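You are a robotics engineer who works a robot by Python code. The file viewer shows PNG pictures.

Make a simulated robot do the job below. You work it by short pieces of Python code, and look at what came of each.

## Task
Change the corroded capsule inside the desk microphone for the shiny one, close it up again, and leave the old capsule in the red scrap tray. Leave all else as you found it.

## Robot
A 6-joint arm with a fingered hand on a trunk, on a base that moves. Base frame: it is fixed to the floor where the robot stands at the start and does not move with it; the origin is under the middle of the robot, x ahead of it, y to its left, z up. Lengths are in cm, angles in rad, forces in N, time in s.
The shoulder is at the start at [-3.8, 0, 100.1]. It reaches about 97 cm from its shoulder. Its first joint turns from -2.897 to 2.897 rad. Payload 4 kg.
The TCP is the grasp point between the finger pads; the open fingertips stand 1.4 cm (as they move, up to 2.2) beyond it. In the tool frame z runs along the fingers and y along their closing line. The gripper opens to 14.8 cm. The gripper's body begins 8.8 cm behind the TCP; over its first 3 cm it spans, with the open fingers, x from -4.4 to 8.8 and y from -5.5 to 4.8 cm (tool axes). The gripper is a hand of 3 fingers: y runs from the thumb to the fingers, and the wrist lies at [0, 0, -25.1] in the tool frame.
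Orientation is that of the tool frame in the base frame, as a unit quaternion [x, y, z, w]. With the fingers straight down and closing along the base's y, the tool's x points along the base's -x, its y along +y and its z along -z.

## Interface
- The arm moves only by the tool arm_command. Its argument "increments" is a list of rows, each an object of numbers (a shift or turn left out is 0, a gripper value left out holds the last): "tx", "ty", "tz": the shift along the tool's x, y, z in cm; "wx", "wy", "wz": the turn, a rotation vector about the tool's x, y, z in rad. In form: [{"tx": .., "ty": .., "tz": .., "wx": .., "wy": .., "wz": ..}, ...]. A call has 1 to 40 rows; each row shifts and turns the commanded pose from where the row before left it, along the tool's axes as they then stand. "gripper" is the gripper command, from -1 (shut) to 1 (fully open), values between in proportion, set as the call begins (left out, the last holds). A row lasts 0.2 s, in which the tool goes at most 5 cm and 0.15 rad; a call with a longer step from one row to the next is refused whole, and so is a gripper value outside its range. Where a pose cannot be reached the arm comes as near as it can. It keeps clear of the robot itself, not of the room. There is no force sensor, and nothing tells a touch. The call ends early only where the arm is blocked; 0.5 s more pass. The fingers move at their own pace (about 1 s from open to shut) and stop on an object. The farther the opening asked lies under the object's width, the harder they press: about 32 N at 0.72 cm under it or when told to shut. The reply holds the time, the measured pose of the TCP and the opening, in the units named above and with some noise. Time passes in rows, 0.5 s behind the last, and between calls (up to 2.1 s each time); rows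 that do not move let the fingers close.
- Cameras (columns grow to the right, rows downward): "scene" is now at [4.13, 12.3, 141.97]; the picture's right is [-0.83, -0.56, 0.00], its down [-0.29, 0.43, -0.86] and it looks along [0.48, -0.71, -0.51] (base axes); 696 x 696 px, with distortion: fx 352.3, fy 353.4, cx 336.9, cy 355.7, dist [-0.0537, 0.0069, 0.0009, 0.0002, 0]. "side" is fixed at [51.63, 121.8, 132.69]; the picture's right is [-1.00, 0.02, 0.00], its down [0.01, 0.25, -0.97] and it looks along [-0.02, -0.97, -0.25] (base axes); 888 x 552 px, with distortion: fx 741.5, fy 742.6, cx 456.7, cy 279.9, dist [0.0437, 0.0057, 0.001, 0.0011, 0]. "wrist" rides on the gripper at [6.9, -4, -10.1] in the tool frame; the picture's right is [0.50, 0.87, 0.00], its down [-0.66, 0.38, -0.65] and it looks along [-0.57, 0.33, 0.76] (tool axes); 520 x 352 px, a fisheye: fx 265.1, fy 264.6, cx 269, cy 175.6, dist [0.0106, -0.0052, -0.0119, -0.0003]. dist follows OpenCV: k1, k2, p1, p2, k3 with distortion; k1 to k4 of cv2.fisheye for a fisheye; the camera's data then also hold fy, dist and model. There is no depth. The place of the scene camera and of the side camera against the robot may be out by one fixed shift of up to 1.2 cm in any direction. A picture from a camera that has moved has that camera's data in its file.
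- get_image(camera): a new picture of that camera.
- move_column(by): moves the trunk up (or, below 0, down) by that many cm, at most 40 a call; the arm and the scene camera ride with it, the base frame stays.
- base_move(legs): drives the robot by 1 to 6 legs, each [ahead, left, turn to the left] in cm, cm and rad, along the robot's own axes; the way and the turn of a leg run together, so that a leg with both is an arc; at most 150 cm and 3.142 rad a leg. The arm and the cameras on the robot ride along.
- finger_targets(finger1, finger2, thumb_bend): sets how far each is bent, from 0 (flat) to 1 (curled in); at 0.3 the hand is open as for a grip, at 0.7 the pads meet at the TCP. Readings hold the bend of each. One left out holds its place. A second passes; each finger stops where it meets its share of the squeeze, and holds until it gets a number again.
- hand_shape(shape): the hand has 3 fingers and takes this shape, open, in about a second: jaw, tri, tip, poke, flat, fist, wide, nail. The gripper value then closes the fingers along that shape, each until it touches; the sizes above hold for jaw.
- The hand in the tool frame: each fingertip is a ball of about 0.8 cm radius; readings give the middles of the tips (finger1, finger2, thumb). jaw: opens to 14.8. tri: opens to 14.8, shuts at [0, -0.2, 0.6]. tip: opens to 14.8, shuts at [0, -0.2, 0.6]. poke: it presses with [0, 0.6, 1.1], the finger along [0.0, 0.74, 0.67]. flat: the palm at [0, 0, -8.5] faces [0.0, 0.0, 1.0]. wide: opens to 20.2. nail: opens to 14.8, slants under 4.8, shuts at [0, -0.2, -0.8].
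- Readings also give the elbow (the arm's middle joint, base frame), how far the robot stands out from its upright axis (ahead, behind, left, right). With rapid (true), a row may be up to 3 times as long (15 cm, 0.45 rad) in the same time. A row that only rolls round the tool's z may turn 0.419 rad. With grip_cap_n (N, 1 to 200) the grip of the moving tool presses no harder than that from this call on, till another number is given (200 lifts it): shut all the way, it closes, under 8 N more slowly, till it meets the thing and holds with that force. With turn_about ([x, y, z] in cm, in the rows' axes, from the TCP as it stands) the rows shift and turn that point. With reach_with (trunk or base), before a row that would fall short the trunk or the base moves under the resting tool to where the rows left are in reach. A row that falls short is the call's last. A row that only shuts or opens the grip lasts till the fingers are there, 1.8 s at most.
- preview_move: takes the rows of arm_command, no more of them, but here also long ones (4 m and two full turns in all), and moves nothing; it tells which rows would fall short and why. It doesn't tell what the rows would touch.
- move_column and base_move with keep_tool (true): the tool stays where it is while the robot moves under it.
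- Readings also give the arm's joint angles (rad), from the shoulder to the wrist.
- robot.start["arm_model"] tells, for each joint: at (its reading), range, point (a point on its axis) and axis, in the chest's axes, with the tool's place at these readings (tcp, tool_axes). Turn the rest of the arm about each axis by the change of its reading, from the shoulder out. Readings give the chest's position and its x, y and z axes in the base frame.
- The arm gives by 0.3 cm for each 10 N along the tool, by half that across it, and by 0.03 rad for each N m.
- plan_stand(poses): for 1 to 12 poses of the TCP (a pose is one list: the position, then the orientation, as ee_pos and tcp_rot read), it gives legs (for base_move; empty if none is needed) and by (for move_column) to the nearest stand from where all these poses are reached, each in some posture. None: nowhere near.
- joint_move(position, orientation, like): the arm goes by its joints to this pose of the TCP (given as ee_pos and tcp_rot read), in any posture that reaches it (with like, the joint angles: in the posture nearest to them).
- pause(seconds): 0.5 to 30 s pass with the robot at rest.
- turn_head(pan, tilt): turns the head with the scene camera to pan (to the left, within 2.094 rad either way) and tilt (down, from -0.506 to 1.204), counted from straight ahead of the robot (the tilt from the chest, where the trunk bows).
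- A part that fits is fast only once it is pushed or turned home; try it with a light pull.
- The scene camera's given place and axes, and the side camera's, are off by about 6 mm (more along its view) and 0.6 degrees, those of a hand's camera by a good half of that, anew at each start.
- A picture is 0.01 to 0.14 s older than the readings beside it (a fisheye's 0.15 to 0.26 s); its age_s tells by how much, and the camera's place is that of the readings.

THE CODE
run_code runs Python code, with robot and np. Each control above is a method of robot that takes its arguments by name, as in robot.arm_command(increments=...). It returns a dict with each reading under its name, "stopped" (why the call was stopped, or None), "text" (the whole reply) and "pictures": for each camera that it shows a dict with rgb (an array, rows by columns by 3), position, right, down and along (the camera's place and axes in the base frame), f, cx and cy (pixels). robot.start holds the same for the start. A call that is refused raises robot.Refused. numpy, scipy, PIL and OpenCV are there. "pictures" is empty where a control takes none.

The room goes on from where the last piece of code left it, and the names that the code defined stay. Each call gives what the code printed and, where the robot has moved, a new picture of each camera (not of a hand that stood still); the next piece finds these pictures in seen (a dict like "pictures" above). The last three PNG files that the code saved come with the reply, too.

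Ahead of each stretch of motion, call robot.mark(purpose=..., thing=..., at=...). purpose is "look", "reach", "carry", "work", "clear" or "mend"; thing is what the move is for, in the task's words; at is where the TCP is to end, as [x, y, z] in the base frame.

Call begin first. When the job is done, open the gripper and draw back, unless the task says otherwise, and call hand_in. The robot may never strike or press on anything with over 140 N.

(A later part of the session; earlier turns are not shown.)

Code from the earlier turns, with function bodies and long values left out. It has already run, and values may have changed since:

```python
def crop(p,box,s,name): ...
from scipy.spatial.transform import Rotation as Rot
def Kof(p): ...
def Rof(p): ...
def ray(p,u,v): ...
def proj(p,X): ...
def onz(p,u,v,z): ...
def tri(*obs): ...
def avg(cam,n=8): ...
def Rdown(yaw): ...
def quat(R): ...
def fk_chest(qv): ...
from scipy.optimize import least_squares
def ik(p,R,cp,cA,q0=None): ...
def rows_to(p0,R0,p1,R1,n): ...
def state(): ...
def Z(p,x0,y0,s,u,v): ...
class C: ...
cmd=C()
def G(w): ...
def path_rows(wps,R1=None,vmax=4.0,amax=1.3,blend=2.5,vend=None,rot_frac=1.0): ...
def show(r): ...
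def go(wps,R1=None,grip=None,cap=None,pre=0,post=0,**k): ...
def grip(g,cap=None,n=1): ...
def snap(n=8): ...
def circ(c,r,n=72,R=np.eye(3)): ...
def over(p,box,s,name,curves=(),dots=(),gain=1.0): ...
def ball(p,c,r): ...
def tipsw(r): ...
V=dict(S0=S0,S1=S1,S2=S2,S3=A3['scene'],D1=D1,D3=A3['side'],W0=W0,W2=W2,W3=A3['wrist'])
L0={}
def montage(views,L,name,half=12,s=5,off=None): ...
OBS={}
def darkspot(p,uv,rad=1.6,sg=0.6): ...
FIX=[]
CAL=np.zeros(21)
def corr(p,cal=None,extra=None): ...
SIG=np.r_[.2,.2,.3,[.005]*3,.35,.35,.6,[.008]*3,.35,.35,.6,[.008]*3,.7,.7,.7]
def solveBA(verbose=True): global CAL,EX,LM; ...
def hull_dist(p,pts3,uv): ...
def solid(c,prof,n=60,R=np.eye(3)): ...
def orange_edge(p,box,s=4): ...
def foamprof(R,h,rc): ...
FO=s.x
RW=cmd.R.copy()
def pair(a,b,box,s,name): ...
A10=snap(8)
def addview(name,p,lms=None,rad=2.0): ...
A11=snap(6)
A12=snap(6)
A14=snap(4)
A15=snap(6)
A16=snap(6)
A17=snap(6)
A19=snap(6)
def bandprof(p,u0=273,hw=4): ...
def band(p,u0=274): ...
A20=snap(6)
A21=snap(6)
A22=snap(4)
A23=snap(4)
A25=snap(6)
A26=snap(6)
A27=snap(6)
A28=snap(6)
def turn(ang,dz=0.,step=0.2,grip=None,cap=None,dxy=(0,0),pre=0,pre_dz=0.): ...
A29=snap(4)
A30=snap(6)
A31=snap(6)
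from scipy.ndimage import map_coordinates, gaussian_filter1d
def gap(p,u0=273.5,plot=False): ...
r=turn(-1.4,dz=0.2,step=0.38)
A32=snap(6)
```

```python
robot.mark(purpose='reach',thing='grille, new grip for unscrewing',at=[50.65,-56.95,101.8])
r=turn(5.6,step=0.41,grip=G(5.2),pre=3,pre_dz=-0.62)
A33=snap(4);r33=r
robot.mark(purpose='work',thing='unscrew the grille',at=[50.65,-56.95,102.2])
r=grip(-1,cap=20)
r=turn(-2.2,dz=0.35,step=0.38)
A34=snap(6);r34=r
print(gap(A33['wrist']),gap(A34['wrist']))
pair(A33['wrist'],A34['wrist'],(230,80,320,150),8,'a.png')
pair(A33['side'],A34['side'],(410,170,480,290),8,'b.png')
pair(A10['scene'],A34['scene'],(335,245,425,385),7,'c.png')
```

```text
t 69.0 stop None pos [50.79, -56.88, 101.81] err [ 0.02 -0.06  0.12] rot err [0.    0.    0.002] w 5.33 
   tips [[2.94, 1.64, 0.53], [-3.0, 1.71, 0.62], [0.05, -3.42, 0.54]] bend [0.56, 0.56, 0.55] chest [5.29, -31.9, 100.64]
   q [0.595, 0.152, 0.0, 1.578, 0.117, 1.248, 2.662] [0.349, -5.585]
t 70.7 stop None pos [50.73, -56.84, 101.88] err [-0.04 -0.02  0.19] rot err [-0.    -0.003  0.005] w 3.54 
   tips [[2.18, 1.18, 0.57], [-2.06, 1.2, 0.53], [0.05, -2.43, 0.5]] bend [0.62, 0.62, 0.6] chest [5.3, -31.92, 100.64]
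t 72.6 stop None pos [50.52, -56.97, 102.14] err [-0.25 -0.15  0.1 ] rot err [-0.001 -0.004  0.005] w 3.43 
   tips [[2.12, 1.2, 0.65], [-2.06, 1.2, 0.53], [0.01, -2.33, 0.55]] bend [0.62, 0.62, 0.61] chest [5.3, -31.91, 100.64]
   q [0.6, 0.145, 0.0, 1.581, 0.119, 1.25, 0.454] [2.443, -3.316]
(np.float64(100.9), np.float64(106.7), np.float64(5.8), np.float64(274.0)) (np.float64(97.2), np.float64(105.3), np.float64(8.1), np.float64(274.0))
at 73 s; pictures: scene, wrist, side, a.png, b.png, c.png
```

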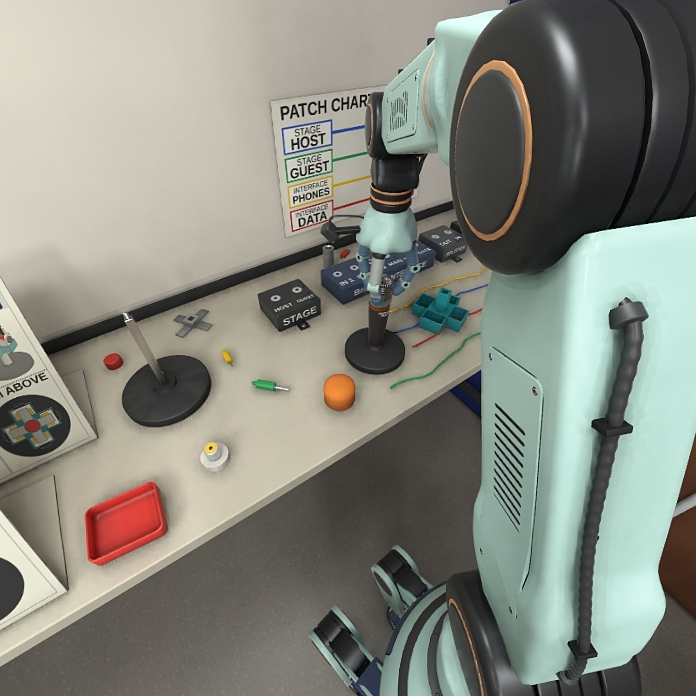

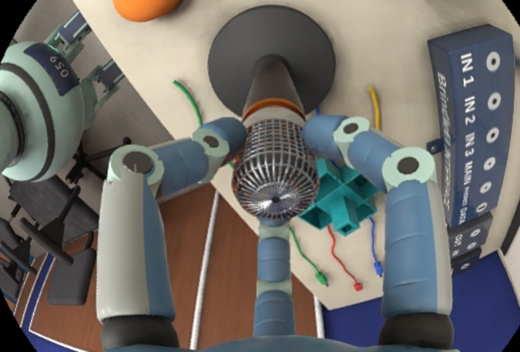

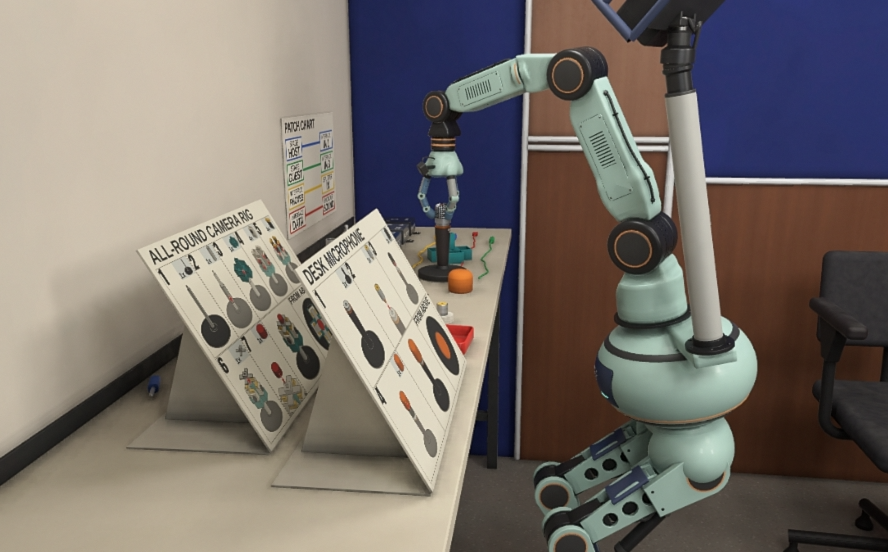

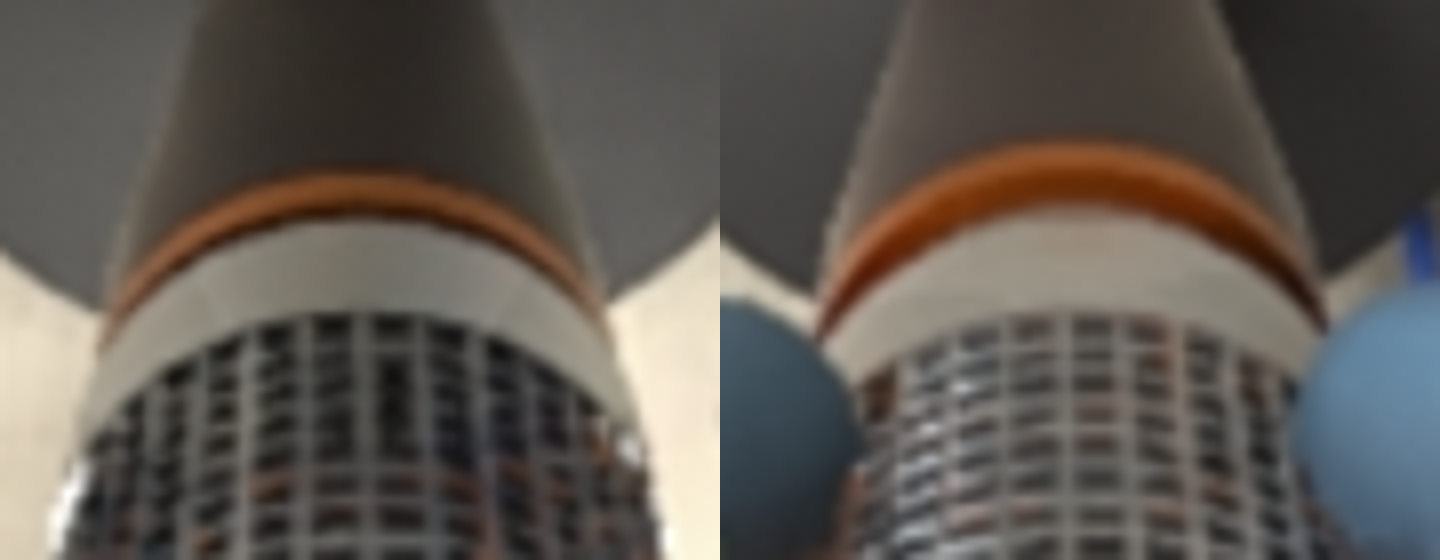

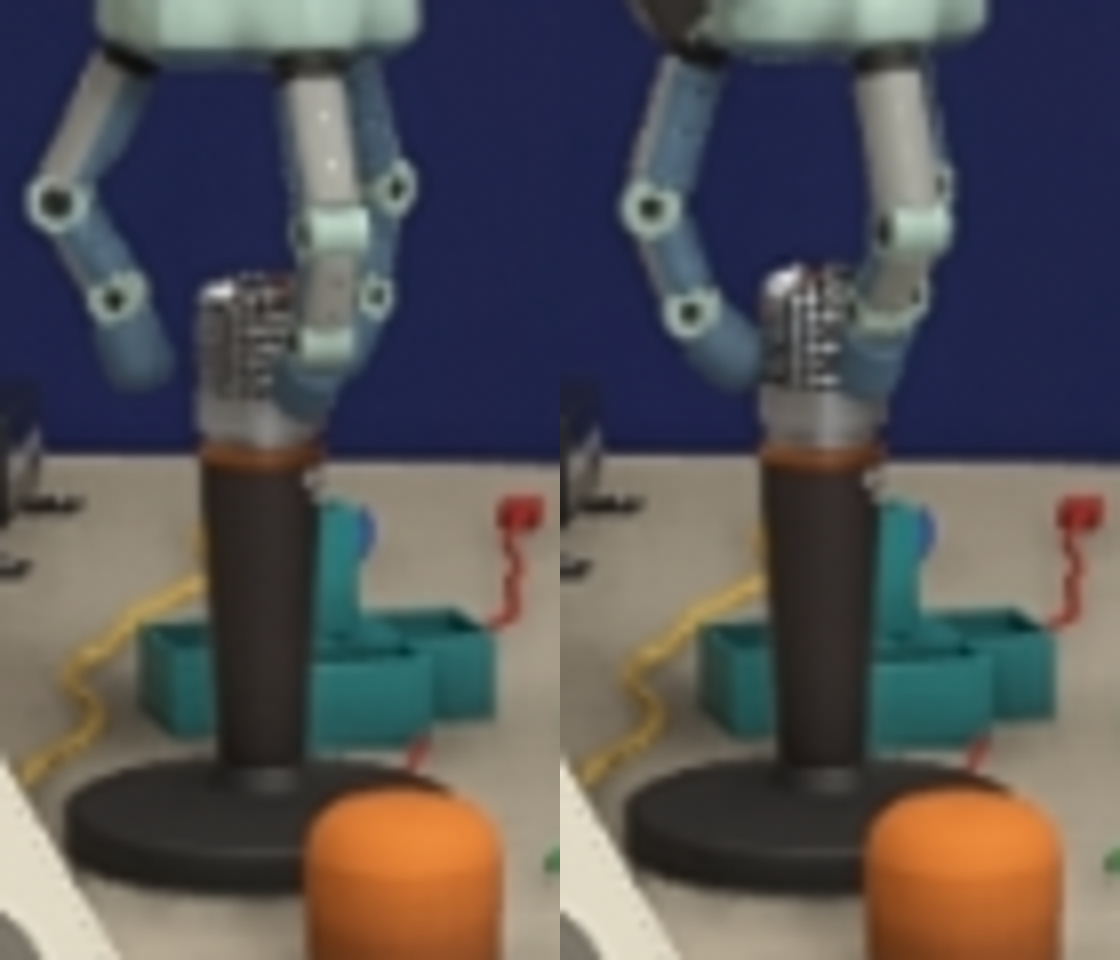

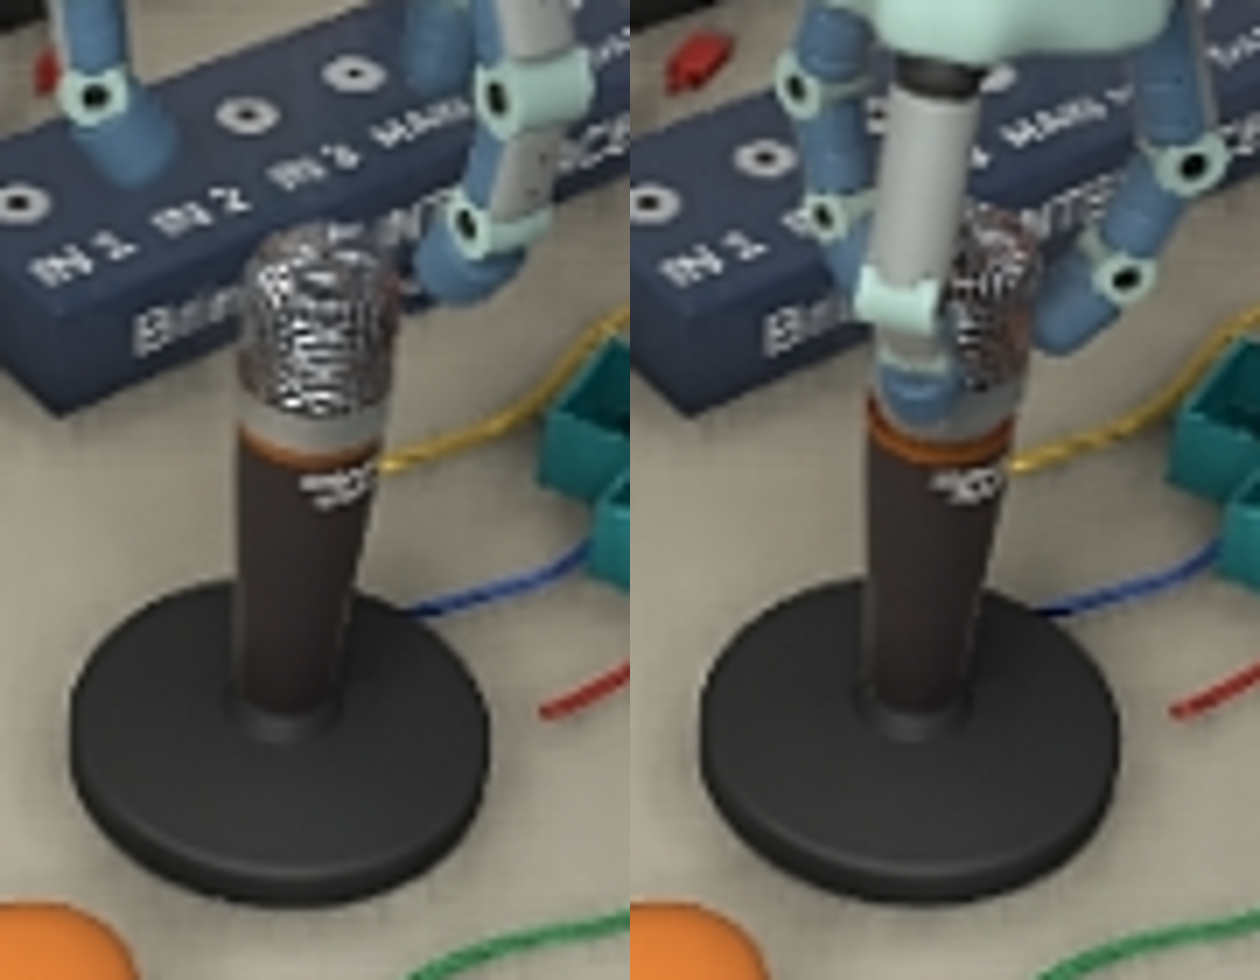

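```python
def path_rows(wps,R1=None,vmax=4.0,amax=1.3,blend=2.5,vend=None,vstart=None,rw=(0,1),wz=None):
    P=[cmd.p.copy()]+[np.array(w,float) for w in wps]
    pts_=[P[0]]
    for i in range(1,len(P)-1):
        a,b,c=P[i-1],P[i],P[i+1]
        la,lc=np.linalg.norm(b-a),np.linalg.norm(c-b)
        r_=min(blend,la*.49,lc*.49)
        s_,e_=b+(a-b)/la*r_,b+(c-b)/lc*r_
        pts_+=[(1-t)**2*s_+2*t*(1-t)*b+t*t*e_ for t in np.linspace(0,1,12)]
    pts_.append(P[-1]);pts_=np.array(pts_)
    s=np.r_[0,np.cumsum(np.linalg.norm(np.diff(pts_,axis=0),axis=1))];L=s[-1]
    if wz is not None: rv=np.array([0,0,wz]);R1=cmd.R@Rot.from_rotvec(rv).as_matrix()
    else:
        R1=cmd.R if R1 is None else R1
        rv=Rot.from_matrix(cmd.R.T@R1).as_rotvec();rv[np.abs(rv)<1e-9]=0
    lim=0.26 if not rv[:2].any() else 0.09
    ss=np.linspace(0,L,600);mid=(ss[1:]+ss[:-1])/2
    v=np.minimum(vmax,np.minimum(np.sqrt(2*amax*mid),np.sqrt(2*amax*(L-mid))))
    if vend is not None: v=np.minimum(v,np.sqrt(vend[1]**2+2*amax*np.maximum(0,L-vend[0]-mid)))
    if vstart is not None: v=np.minimum(v,np.sqrt(vstart[1]**2+2*amax*np.maximum(0,mid-vstart[0])))
    T=np.r_[0,np.cumsum(np.diff(ss)/v)]
    n=max(1,int(np.ceil(T[-1])),int(np.ceil(np.linalg.norm(rv)/lim/(rw[1]-rw[0]))))
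    sk=np.interp(np.linspace(0,T[-1],n+1),T,ss)
    Q=np.stack([np.interp(sk,s,pts_[:,k]) for k in range(3)],1)
    f=np.clip((np.linspace(0,1,n+1)-rw[0])/(rw[1]-rw[0]),0,1);f=f*f*(3-2*f)
    rows=[];Rp=cmd.R
    for i in range(n):
        d=Rp.T@(Q[i+1]-Q[i]);w=rv*(f[i+1]-f[i])
        rows.append(dict(tx=float(d[0]),ty=float(d[1]),tz=float(d[2]),wx=float(w[0]),wy=float(w[1]),wz=float(w[2])))
        Rp=Rp@Rot.from_rotvec(w).as_matrix()
    return rows,P[-1],R1
# table height from the foam standing on it
Sx=corr(A34['scene']);Dx=corr(A34['side'],None,EX['D1'])
E=[(Sx,orange_edge(Sx,(315,365,365,420))),(Dx,orange_edge(Dx,(442,262,480,298)))]
s=least_squares(lambda x:np.concatenate([hull_dist(p,solid(x[:3],foamprof(x[3],*FO[4:])),e) for p,e in E]),[46.5,-43.6,86.3,2.75],loss='soft_l1',f_scale=.5)
print('foam on table',s.x,'on mic',FO[:3])
GP=np.array([46.5,-32.5])
print(Rot.from_matrix(cmd.R.T@RW).as_rotvec())
rows,_,_=path_rows([[*cmd.p[:2],108.0],[49,-46,106],[*GP,98.0],[*GP,88.7]],RW,vmax=3.2,amax=0.9,blend=3,vend=(1.0,0.6),vstart=(2.5,0.9),rw=(0.24,0.86))
print(len(rows),max(abs(x['wz']) for x in rows));print(robot.preview_move(increments=rows)['text'])
```

```text
foam on table [ 46.638 -43.562  86.131   2.714] on mic [ 50.642 -56.83  100.303]
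[-0.   -0.   -2.92]
19 0.37089670958344634
every row is in reach
fingertips at the last pose, as now bent (base frame): [[44.1, -32.1, 88.1], [48.1, -30.9, 88.3], [47.0, -34.9, 88.3]]
at 73 s; pictures: scene, wrist, side
```

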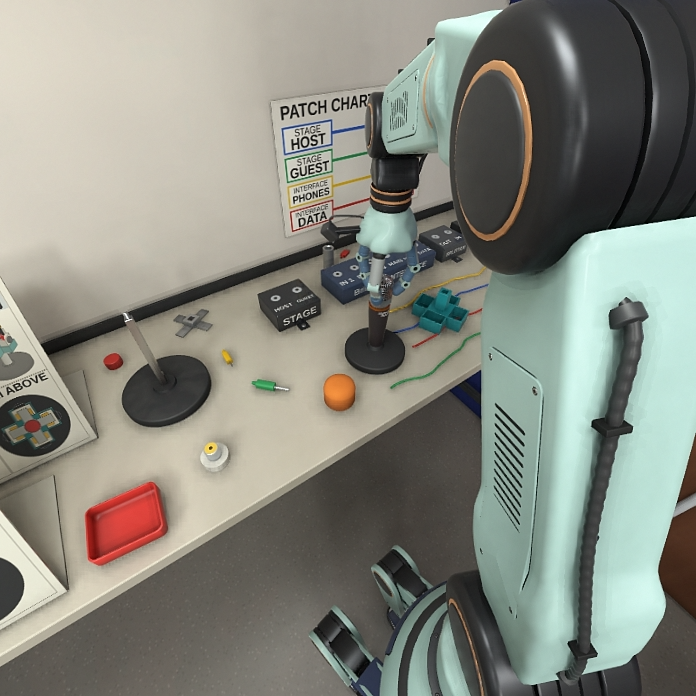

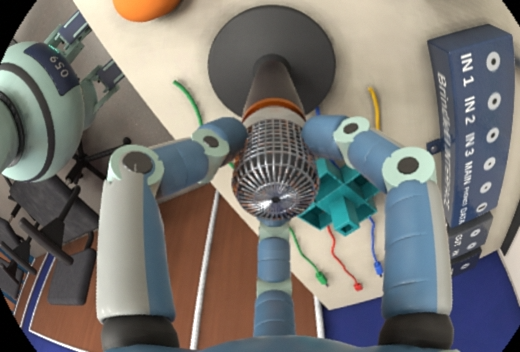

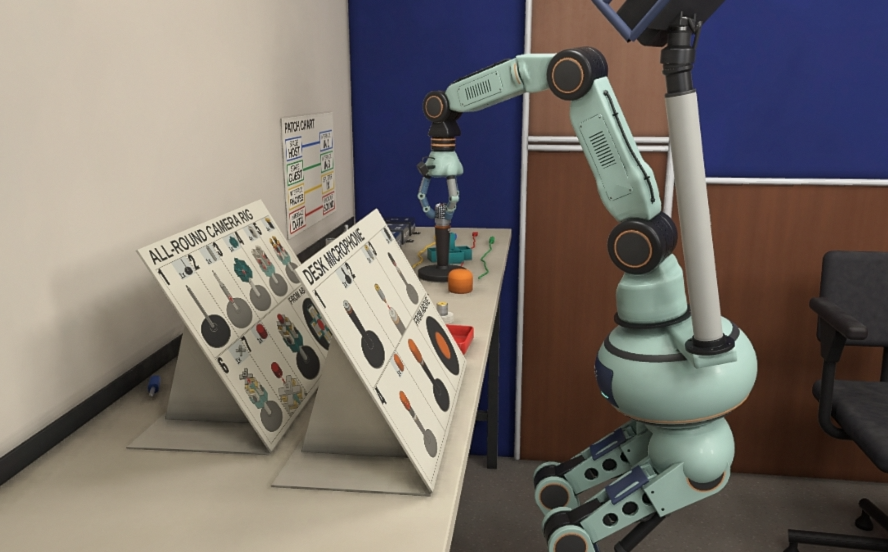

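```python
robot.mark(purpose='carry',thing='grille, to a free spot on the table',at=[*GP,88.7])
r=go([[*cmd.p[:2],108.0],[49,-46,106],[*GP,98.0],[*GP,88.5]],RW,vmax=3.2,amax=0.9,blend=3,vend=(1.0,0.6),vstart=(2.5,0.9),rw=(0.24,0.86))
A35=snap(6);r35=r
over(corr(A35['wrist']),(150,40,400,280),4,'a.png')
over(corr(A35['scene']),(240,270,420,460),6,'b.png',[circ([*GP,86.05],1.9)])
over(corr(A35['side'],None,EX['D1']),(410,195,500,330),8,'c.png',[circ([*GP,86.05],1.9)])
```

```text
Traceback (most recent call last):
  File "code38", line 3, in <module>
    r=go([[*cmd.p[:2],108.0],[49,-46,106],[*GP,98.0],[*GP,88.5]],RW,vmax=3.2,amax=0.9,blend=3,vend=(1.0,0.6),vstart=(2.5,0.9),rw=(0.24,0.86))
  File "code10", line 50, in go
    r=robot.arm_command(increments=rows,**kw)
Refused: row 7 steps farther than a row can; nothing moved
at 73 s; pictures: scene, wrist, side
```

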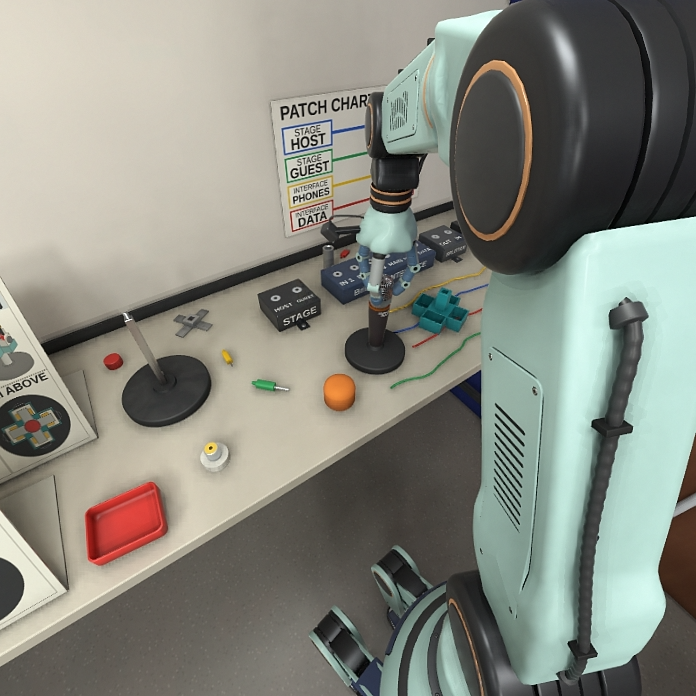

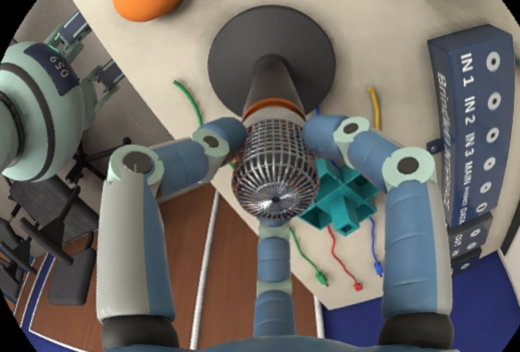

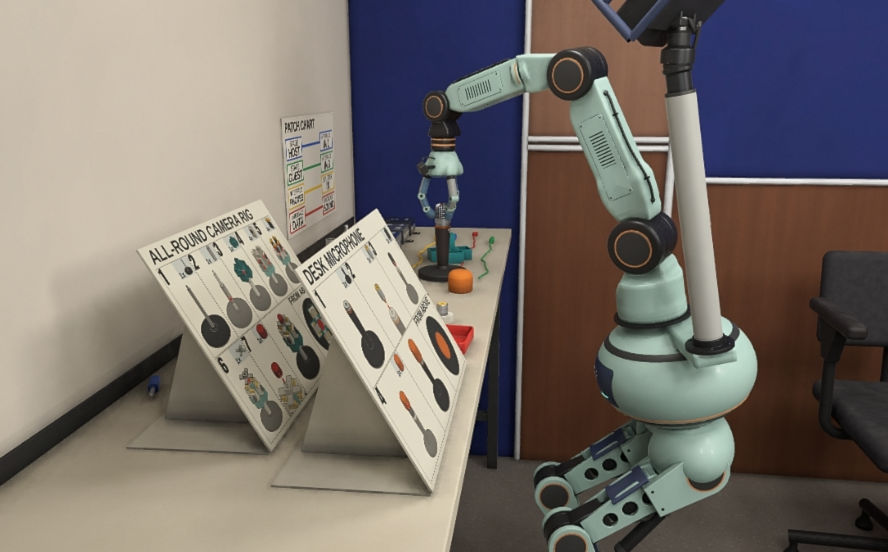

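```python
import inspect
def path_rows(wps,R1=None,vmax=4.0,amax=1.3,blend=2.5,vend=None,vstart=None,rw=(0,1),wz=None):
    P=[cmd.p.copy()]+[np.array(w,float) for w in wps]
    pts_=[P[0]]
    for i in range(1,len(P)-1):
        a,b,c=P[i-1],P[i],P[i+1]
        la,lc=np.linalg.norm(b-a),np.linalg.norm(c-b)
        r_=min(blend,la*.49,lc*.49)
        s_,e_=b+(a-b)/la*r_,b+(c-b)/lc*r_
        pts_+=[(1-t)**2*s_+2*t*(1-t)*b+t*t*e_ for t in np.linspace(0,1,12)]
    pts_.append(P[-1]);pts_=np.array(pts_)
    s=np.r_[0,np.cumsum(np.linalg.norm(np.diff(pts_,axis=0),axis=1))];L=s[-1]
    if wz is not None: rv=np.array([0,0,wz]);R1=cmd.R@Rot.from_rotvec(rv).as_matrix()
    else:
        R1=cmd.R if R1 is None else R1
        rv=Rot.from_matrix(cmd.R.T@R1).as_rotvec();rv[np.abs(rv)<1e-9]=0
    ss=np.linspace(0,L,600);mid=(ss[1:]+ss[:-1])/2
    v=np.minimum(vmax,np.minimum(np.sqrt(2*amax*mid),np.sqrt(2*amax*(L-mid))))
    if vend is not None: v=np.minimum(v,np.sqrt(vend[1]**2+2*amax*np.maximum(0,L-vend[0]-mid)))
    if vstart is not None: v=np.minimum(v,np.sqrt(vstart[1]**2+2*amax*np.maximum(0,mid-vstart[0])))
    T=np.r_[0,np.cumsum(np.diff(ss)/v)]
    n=max(1,int(np.ceil(T[-1])),int(np.ceil(np.linalg.norm(rv)/0.125/(rw[1]-rw[0]))))
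    sk=np.interp(np.linspace(0,T[-1],n+1),T,ss)
    Q=np.stack([np.interp(sk,s,pts_[:,k]) for k in range(3)],1)
    u=np.linspace(0,1,201);wv=np.minimum(1,np.minimum(u,1-u)/0.13);F=np.cumsum(wv);F=(F-F[0])/(F[-1]-F[0])
    f=np.interp(np.clip((np.linspace(0,1,n+1)-rw[0])/(rw[1]-rw[0]),0,1),u,F)
    rows=[];Rp=cmd.R
    for i in range(n):
        d=Rp.T@(Q[i+1]-Q[i]);w=rv*(f[i+1]-f[i])
        rows.append(dict(tx=float(d[0]),ty=float(d[1]),tz=float(d[2]),wx=float(w[0]),wy=float(w[1]),wz=float(w[2])))
        Rp=Rp@Rot.from_rotvec(w).as_matrix()
    return rows,P[-1],R1
robot.mark(purpose='carry',thing='grille, to a free spot on the table',at=[*GP,88.7])
r=go([[*cmd.p[:2],108.0],[49,-46,106],[*GP,98.0],[*GP,88.5]],wz=-1.6,vmax=3.2,amax=0.9,blend=3,vend=(1.0,0.6),vstart=(2.5,0.9),rw=(0.14,0.86))
A35=snap(6);r35=r
over(corr(A35['wrist']),(150,40,400,280),4,'a.png')
over(corr(A35['scene']),(240,270,420,460),6,'b.png',[circ([*GP,86.05],1.9)])
over(corr(A35['side'],None,EX['D1']),(410,195,500,330),8,'c.png',[circ([*GP,86.05],1.9)])
```

```text
t 76.8 stop None pos [46.37, -32.67, 88.48] err [-0.13 -0.17 -0.02] rot err [ 0.004 -0.005 -0.003] w 3.54 
   tips [[2.03, 1.2, 0.56], [-2.06, 1.2, 0.53], [-0.04, -2.24, 0.44]] bend [0.62, 0.62, 0.6] chest [5.3, -31.91, 100.64]
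at 77 s; pictures: scene, wrist, side, a.png, b.png, c.png
```

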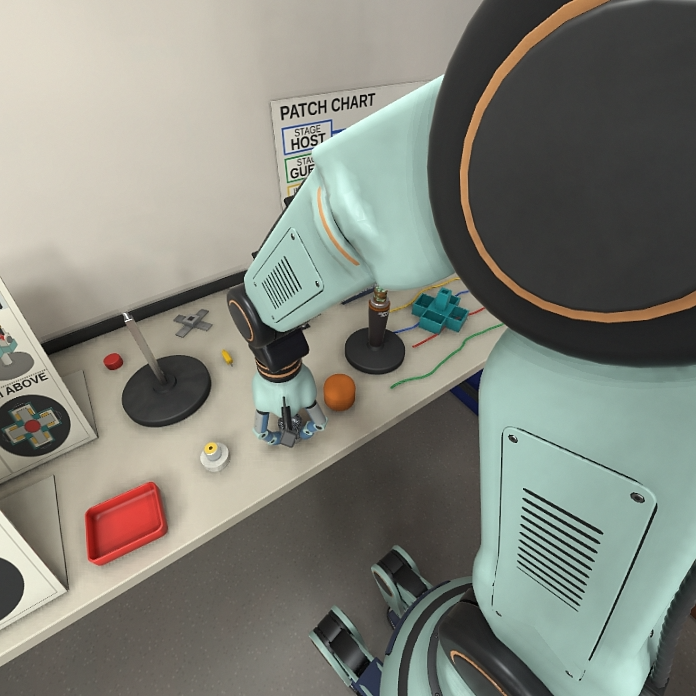

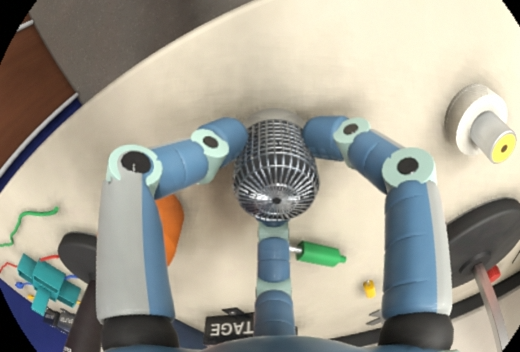

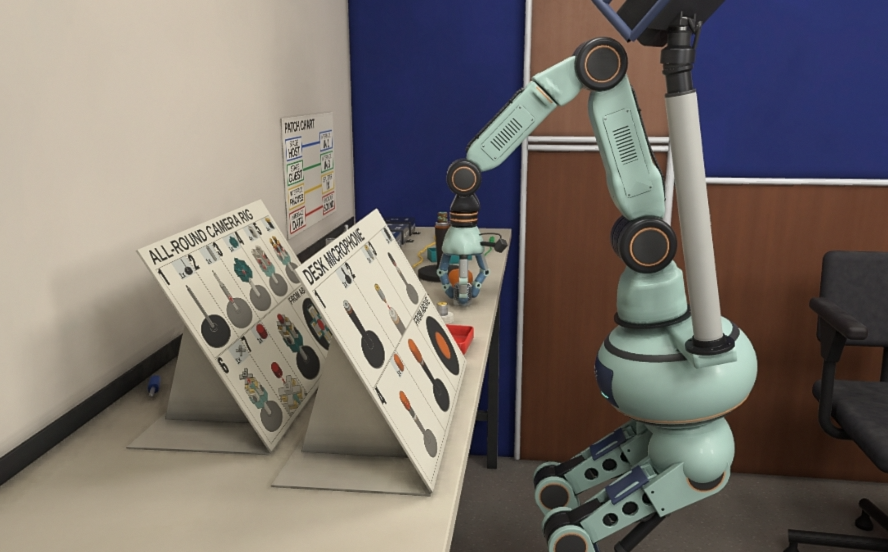

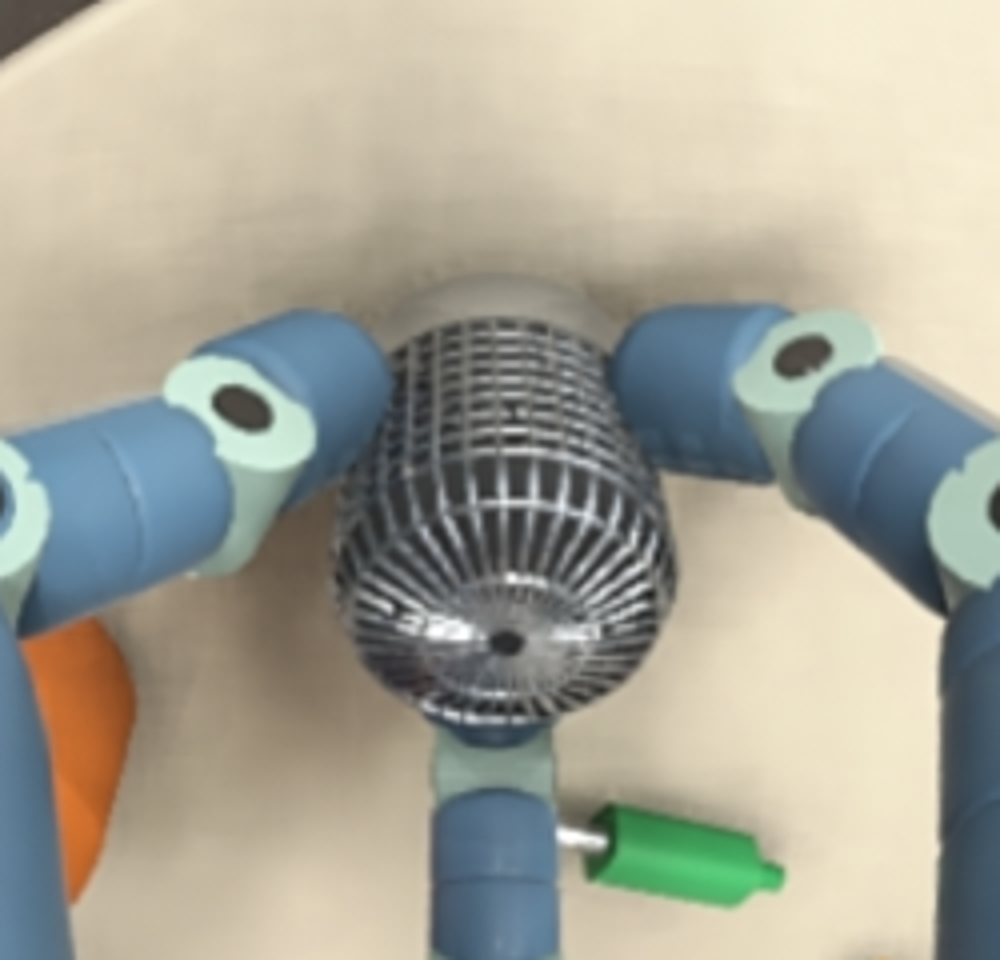

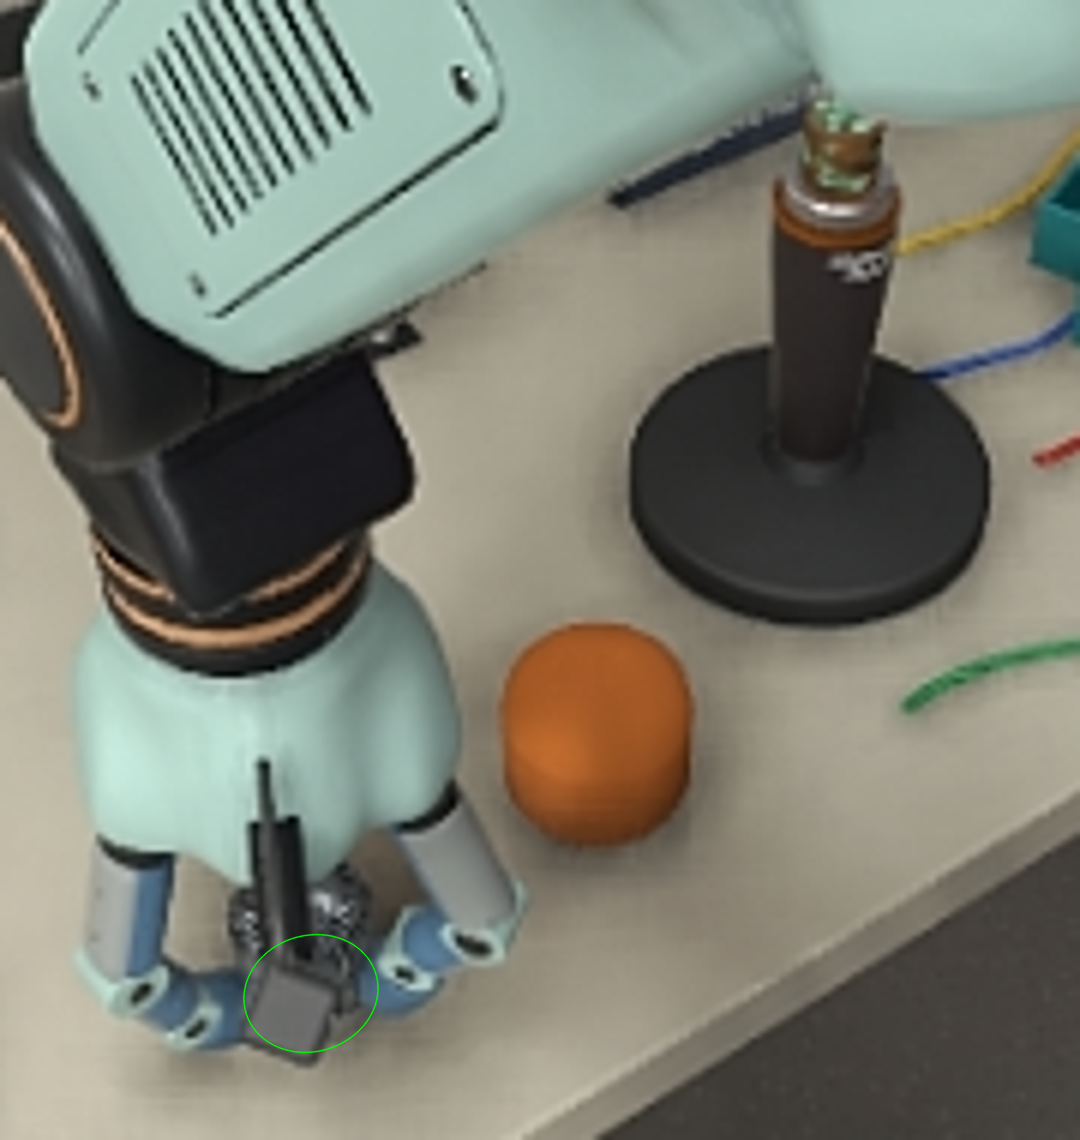

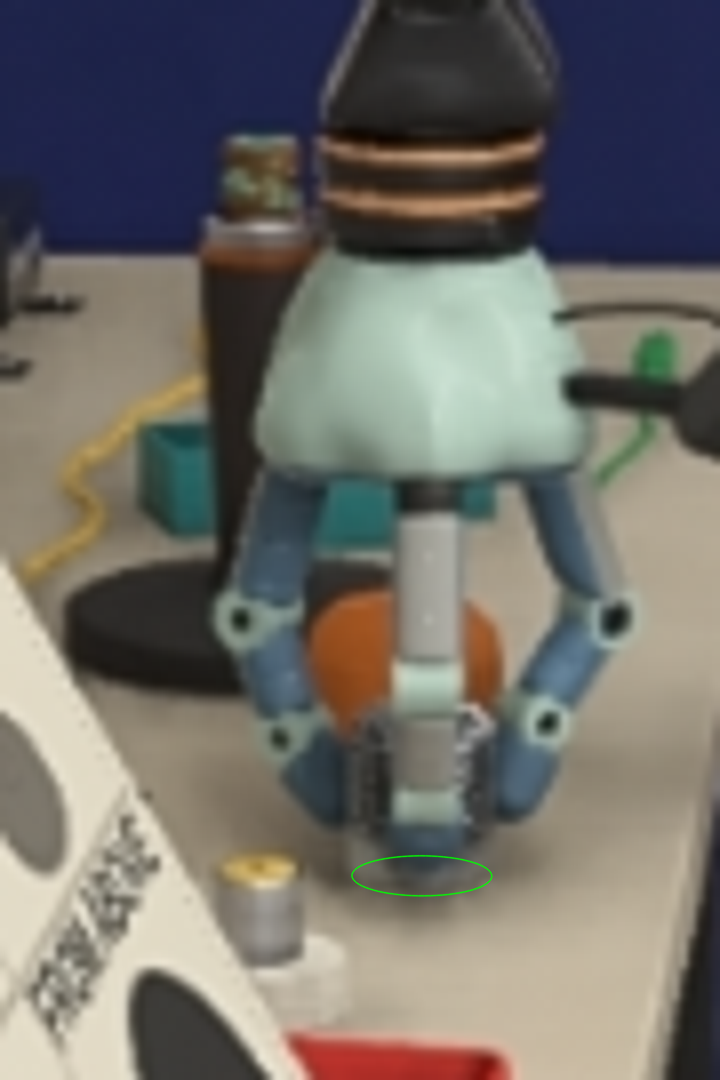

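```python
robot.mark(purpose='clear',thing='grille',at=[*GP,96])
r=grip(G(5.4))
A36=snap(4);r36=r
MX=np.array([50.65,-56.9])
robot.mark(purpose='reach',thing='corroded capsule',at=[*MX,101.3])
r=go([[*GP,98.0],[49,-47,106.5],[MX[0]+.12,MX[1]+.1,106.8],[MX[0]+.12,MX[1]+.1,104.3]],RW,vmax=3.5,amax=1.0,blend=3,rw=(0.2,0.95))
A37=snap(8);r37=r
over(corr(A37['wrist']),(215,40,335,160),9,'a.png',gain=1.2)
over(corr(A37['scene']),(355,260,405,330),14,'b.png')
over(corr(A37['side'],None,EX['D1']),(420,185,470,245),16,'c.png')
```

```text
t 77.9 stop None pos [46.37, -32.68, 88.53] err [-0.13 -0.18  0.03] rot err [ 0.004 -0.005 -0.003] w 5.38 
   tips [[2.94, 1.71, 0.64], [-2.98, 1.82, 0.55], [0.05, -3.62, 0.6]] bend [0.55, 0.55, 0.55] chest [5.3, -31.91, 100.64]
t 81.3 stop None pos [50.62, -56.84, 104.25] err [-0.15 -0.04 -0.05] rot err [0.002 0.    0.006] w 5.38 
   tips [[2.94, 1.71, 0.64], [-2.98, 1.82, 0.55], [0.05, -3.62, 0.6]] bend [0.55, 0.56, 0.55] chest [5.31, -31.92, 100.64]
at 81 s; pictures: scene, wrist, side, a.png, b.png, c.png
```

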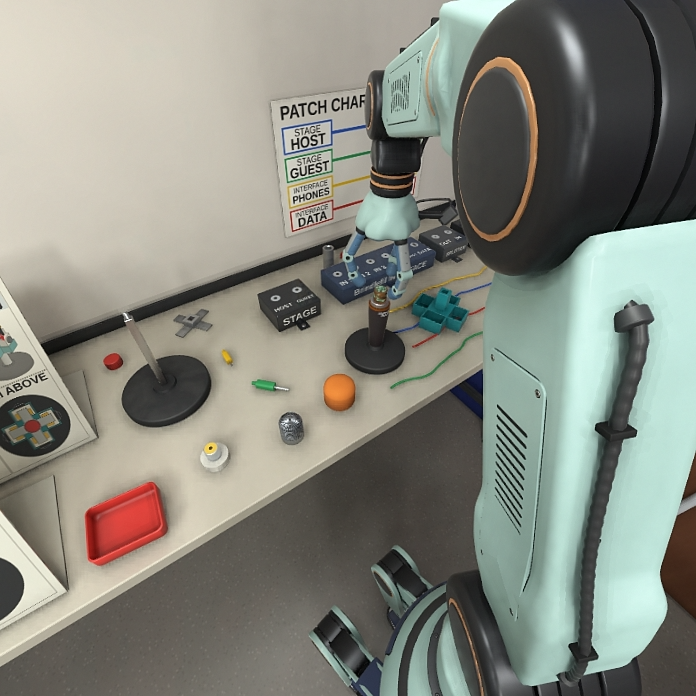

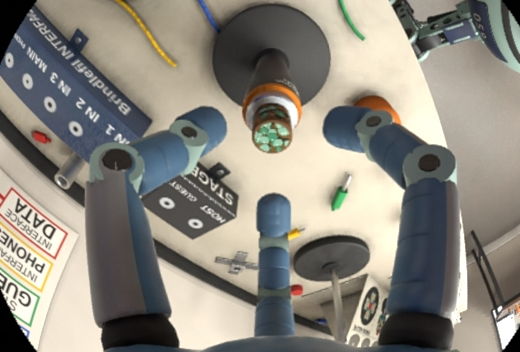

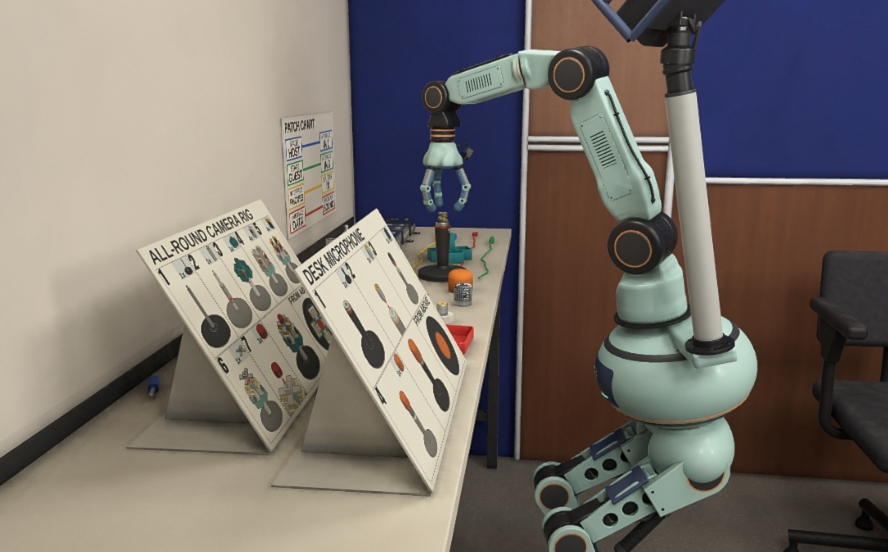

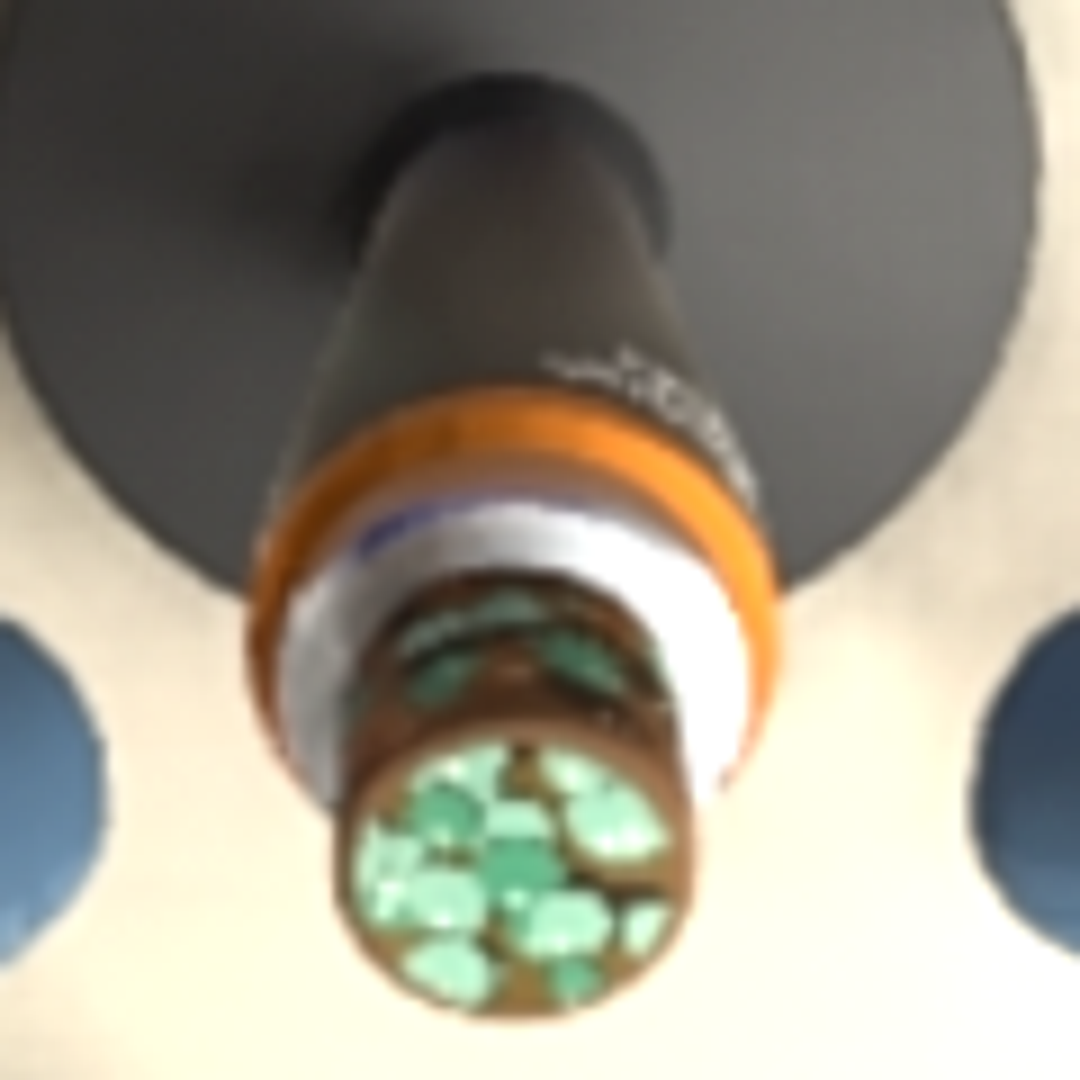

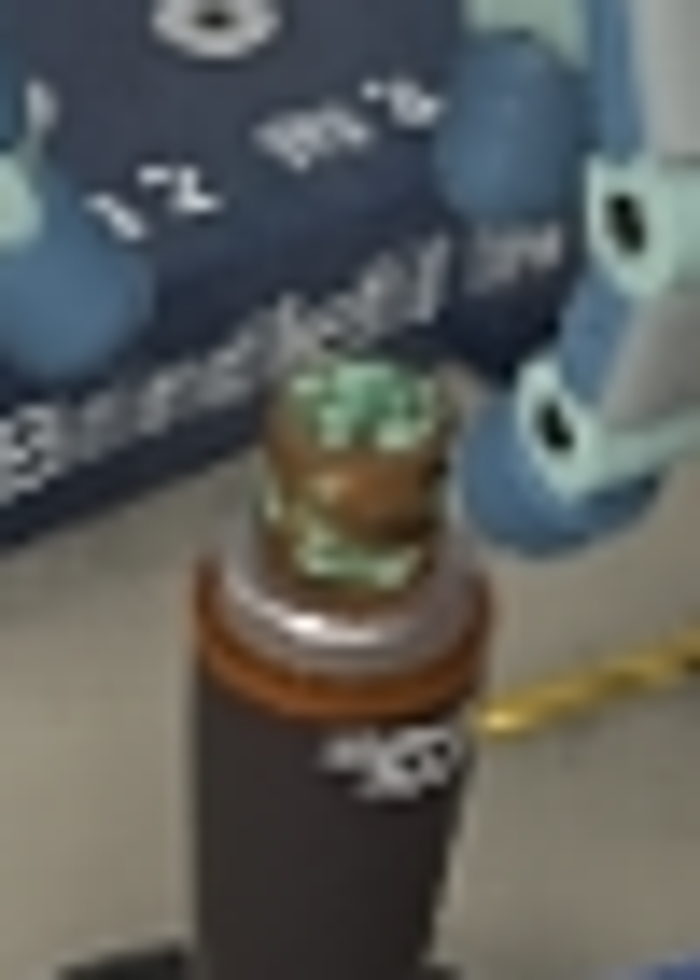

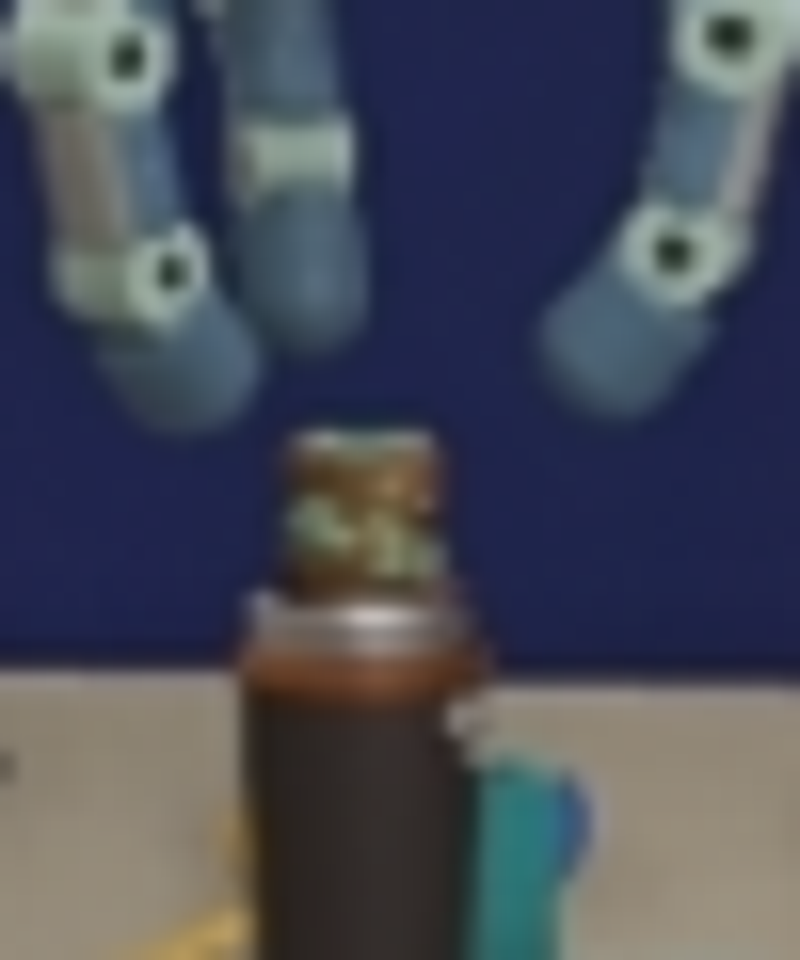

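```python
for nm,a in [('W11',A11),('W16',A16),('W17',A17),('W20',A20),('W22',A22),('W23',A23),('W26',A26),('W29',A29),('W31',A31),('W33',A33),('W34',A34),('W35',A35),('W36',A36),('W37',A37),('W25',A25)]:
    addview(nm,a['wrist'],rad=3.0)
def solveBA(verbose=True):
    global CAL,LM,EX
    lk=sorted({l for _,l in OBS});vk=sorted({v for v,_ in OBS}|{f[0] for f in FIX})
    byv={v:[(l,uv) for (vv,l),uv in OBS.items() if vv==v] for v in vk}
    def unpack(x): return x[:21],dict(zip(lk,x[21:21+3*len(lk)].reshape(-1,3))),dict(zip(vk,x[21+3*len(lk):].reshape(-1,6)))
    def f(x):
        cal,Lm,ex=unpack(x);out=[cal/SIG];cams={v:corr(V[v],cal,ex[v]) for v in vk}
        for v in vk:
            out.append(ex[v]/(np.r_[[.06]*3,[.0025]*3] if v[0]=='W' else np.r_[[.03]*3,[.001]*3] if v[0]=='S' else np.r_[[.003]*3,[.0001]*3]))
            if byv[v]:
                uv=np.atleast_2d(proj(cams[v],[Lm[l] for l,_ in byv[v]]))
                out.append(((uv-np.array([u for _,u in byv[v]]))/np.array([[0.8 if 'end' in l else .25] for l,_ in byv[v]])).ravel())
        for v,X,uv,sg in FIX: out.append((proj(cams[v],X)-uv)/sg)
        return np.concatenate(out)
    x0=np.r_[CAL,np.concatenate([LM.get(l,L0.get(l)) for l in lk]),np.concatenate([EX.get(v,np.zeros(6)) for v in vk])]
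    s=least_squares(f,x0,loss='soft_l1',f_scale=2,x_scale=np.r_[SIG,np.ones(3*len(lk)),np.tile([.03]*3+[.001]*3,len(vk))],max_nfev=12);CAL,LM,EX=unpack(s.x)
    sd=np.sqrt(np.diag(np.linalg.inv(s.jac.T@s.jac)))
    if verbose:
        print('cost',s.cost,len(s.fun)-len(s.x));print('cal',CAL);print('sd',sd[:21])
        for i,l in enumerate(lk): print(l,LM[l],sd[21+3*i:24+3*i])
        for (v,l),uv in OBS.items():
            e=proj(corr(V[v],None,EX[v]),LM[l])-uv
            if np.linalg.norm(e)>.7: print(v,l,e)
solveBA()
for v in EX: print(v,EX[v][:3],EX[v][3:]*1000)
```

```text
W11 [('host', array([ 0.7, -0.3])), ('guest', array([ 0.8, -0.3])), ('j1', array([ 1.2, -0.3])), ('j2', array([ 1.3, -0.3])), ('j3', array([ 1.2, -0.3]))]
W16 [('j0', array([ 0.5, -0.2])), ('j1', array([ 0.5, -0.4]))]
W17 []
W20 []
W22 [('j0', array([ 1.1, -0.6])), ('j1', array([ 1.1, -0.9]))]
W23 [('host', array([-0.2, -0.8])), ('guest', array([ 0.5, -1. ]))]
W26 []
W29 []
W31 []
W33 []
W34 []
W35 [('cap', array([ 1.8, -0.9]))]
W36 [('cap', array([ 2.7, -0.2]))]
W37 [('guest', array([ 2.2, -1.8]))]
W25 []
cost 33.4815290920272 139
cal [-0.306  0.07   0.076 -0.003  0.    -0.001  0.426 -0.351  0.873 -0.016
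 -0.009  0.002 -0.03   0.184 -0.148 -0.007  0.002 -0.002  0.032 -0.014
 -0.288]
sd [0.072 0.065 0.09  0.002 0.002 0.003 0.201 0.307 0.254 0.003 0.002 0.002
 0.321 0.33  0.53  0.003 0.002 0.005 0.23  0.242 0.368]
cap [ 50.973 -20.617  89.79 ] [0.087 0.07  0.1  ]
gend [ 41.842 -52.051  86.774] [0.091 0.089 0.134]
guest [ 73.729 -54.532  90.556] [0.097 0.065 0.114]
host [ 74.471 -49.102  90.569] [0.092 0.068 0.109]
j0 [ 72.296 -65.641  90.549] [0.125 0.075 0.141]
j1 [ 71.655 -70.598  90.535] [0.132 0.082 0.152]
j2 [ 71.006 -75.543  90.527] [0.142 0.099 0.164]
j3 [ 70.42  -80.539  90.459] [0.187 0.151 0.21 ]
j4 [ 69.918 -85.678  90.254] [0.209 0.199 0.242]
rend [ 46.358 -63.703  86.384] [0.169 0.146 0.22 ]
yend [ 58.354 -64.296  86.408] [0.224 0.112 0.398]
D1 [-0.  0. -0.] [ 0.004  0.001 -0.002]
D3 [ 0. -0.  0.] [-0.003 -0.     0.002]
S0 [-0.002 -0.001 -0.003] [ 0.326  0.227 -0.278]
S1 [ 0.004  0.003 -0.   ] [ 0.275 -0.135  0.161]
S2 [ 0.003  0.009 -0.003] [0.459 0.046 0.889]
S3 [-0.005 -0.011  0.007] [-0.612 -0.037 -0.66 ]
W0 [ 0.006 -0.001  0.005] [ 1.068 -0.066 -0.856]
W10 [-0.043  0.041 -0.076] [2.039 3.751 0.957]
W11 [-0.022 -0.019  0.027] [-1.366 -0.262 -0.158]
W16 [-0.005 -0.    -0.005] [-0.005  0.276 -0.028]
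W2 [ 0.002  0.01  -0.013] [-0.517  0.529  0.922]
W22 [ 0.02  -0.001  0.019] [-0.167 -1.185  0.083]
W23 [-0.005  0.013 -0.001] [0.131 0.197 0.601]
W3 [-0.007  0.01   0.001] [0.019 0.654 0.943]
W35 [0.005 0.003 0.01 ] [ 0.14  -0.21  -0.008]
W36 [-0.01  -0.018 -0.031] [-0.542  0.593 -0.169]
W37 [ 0.07  -0.034  0.073] [-0.283 -4.996 -1.991]
W4 [-0.012  0.006  0.113] [-0.347 -2.12   0.792]
W6 [-0.014 -0.013 -0.08 ] [ 0.662  2.849 -1.056]
at 81 s; pictures: none, as the robot has not moved
```

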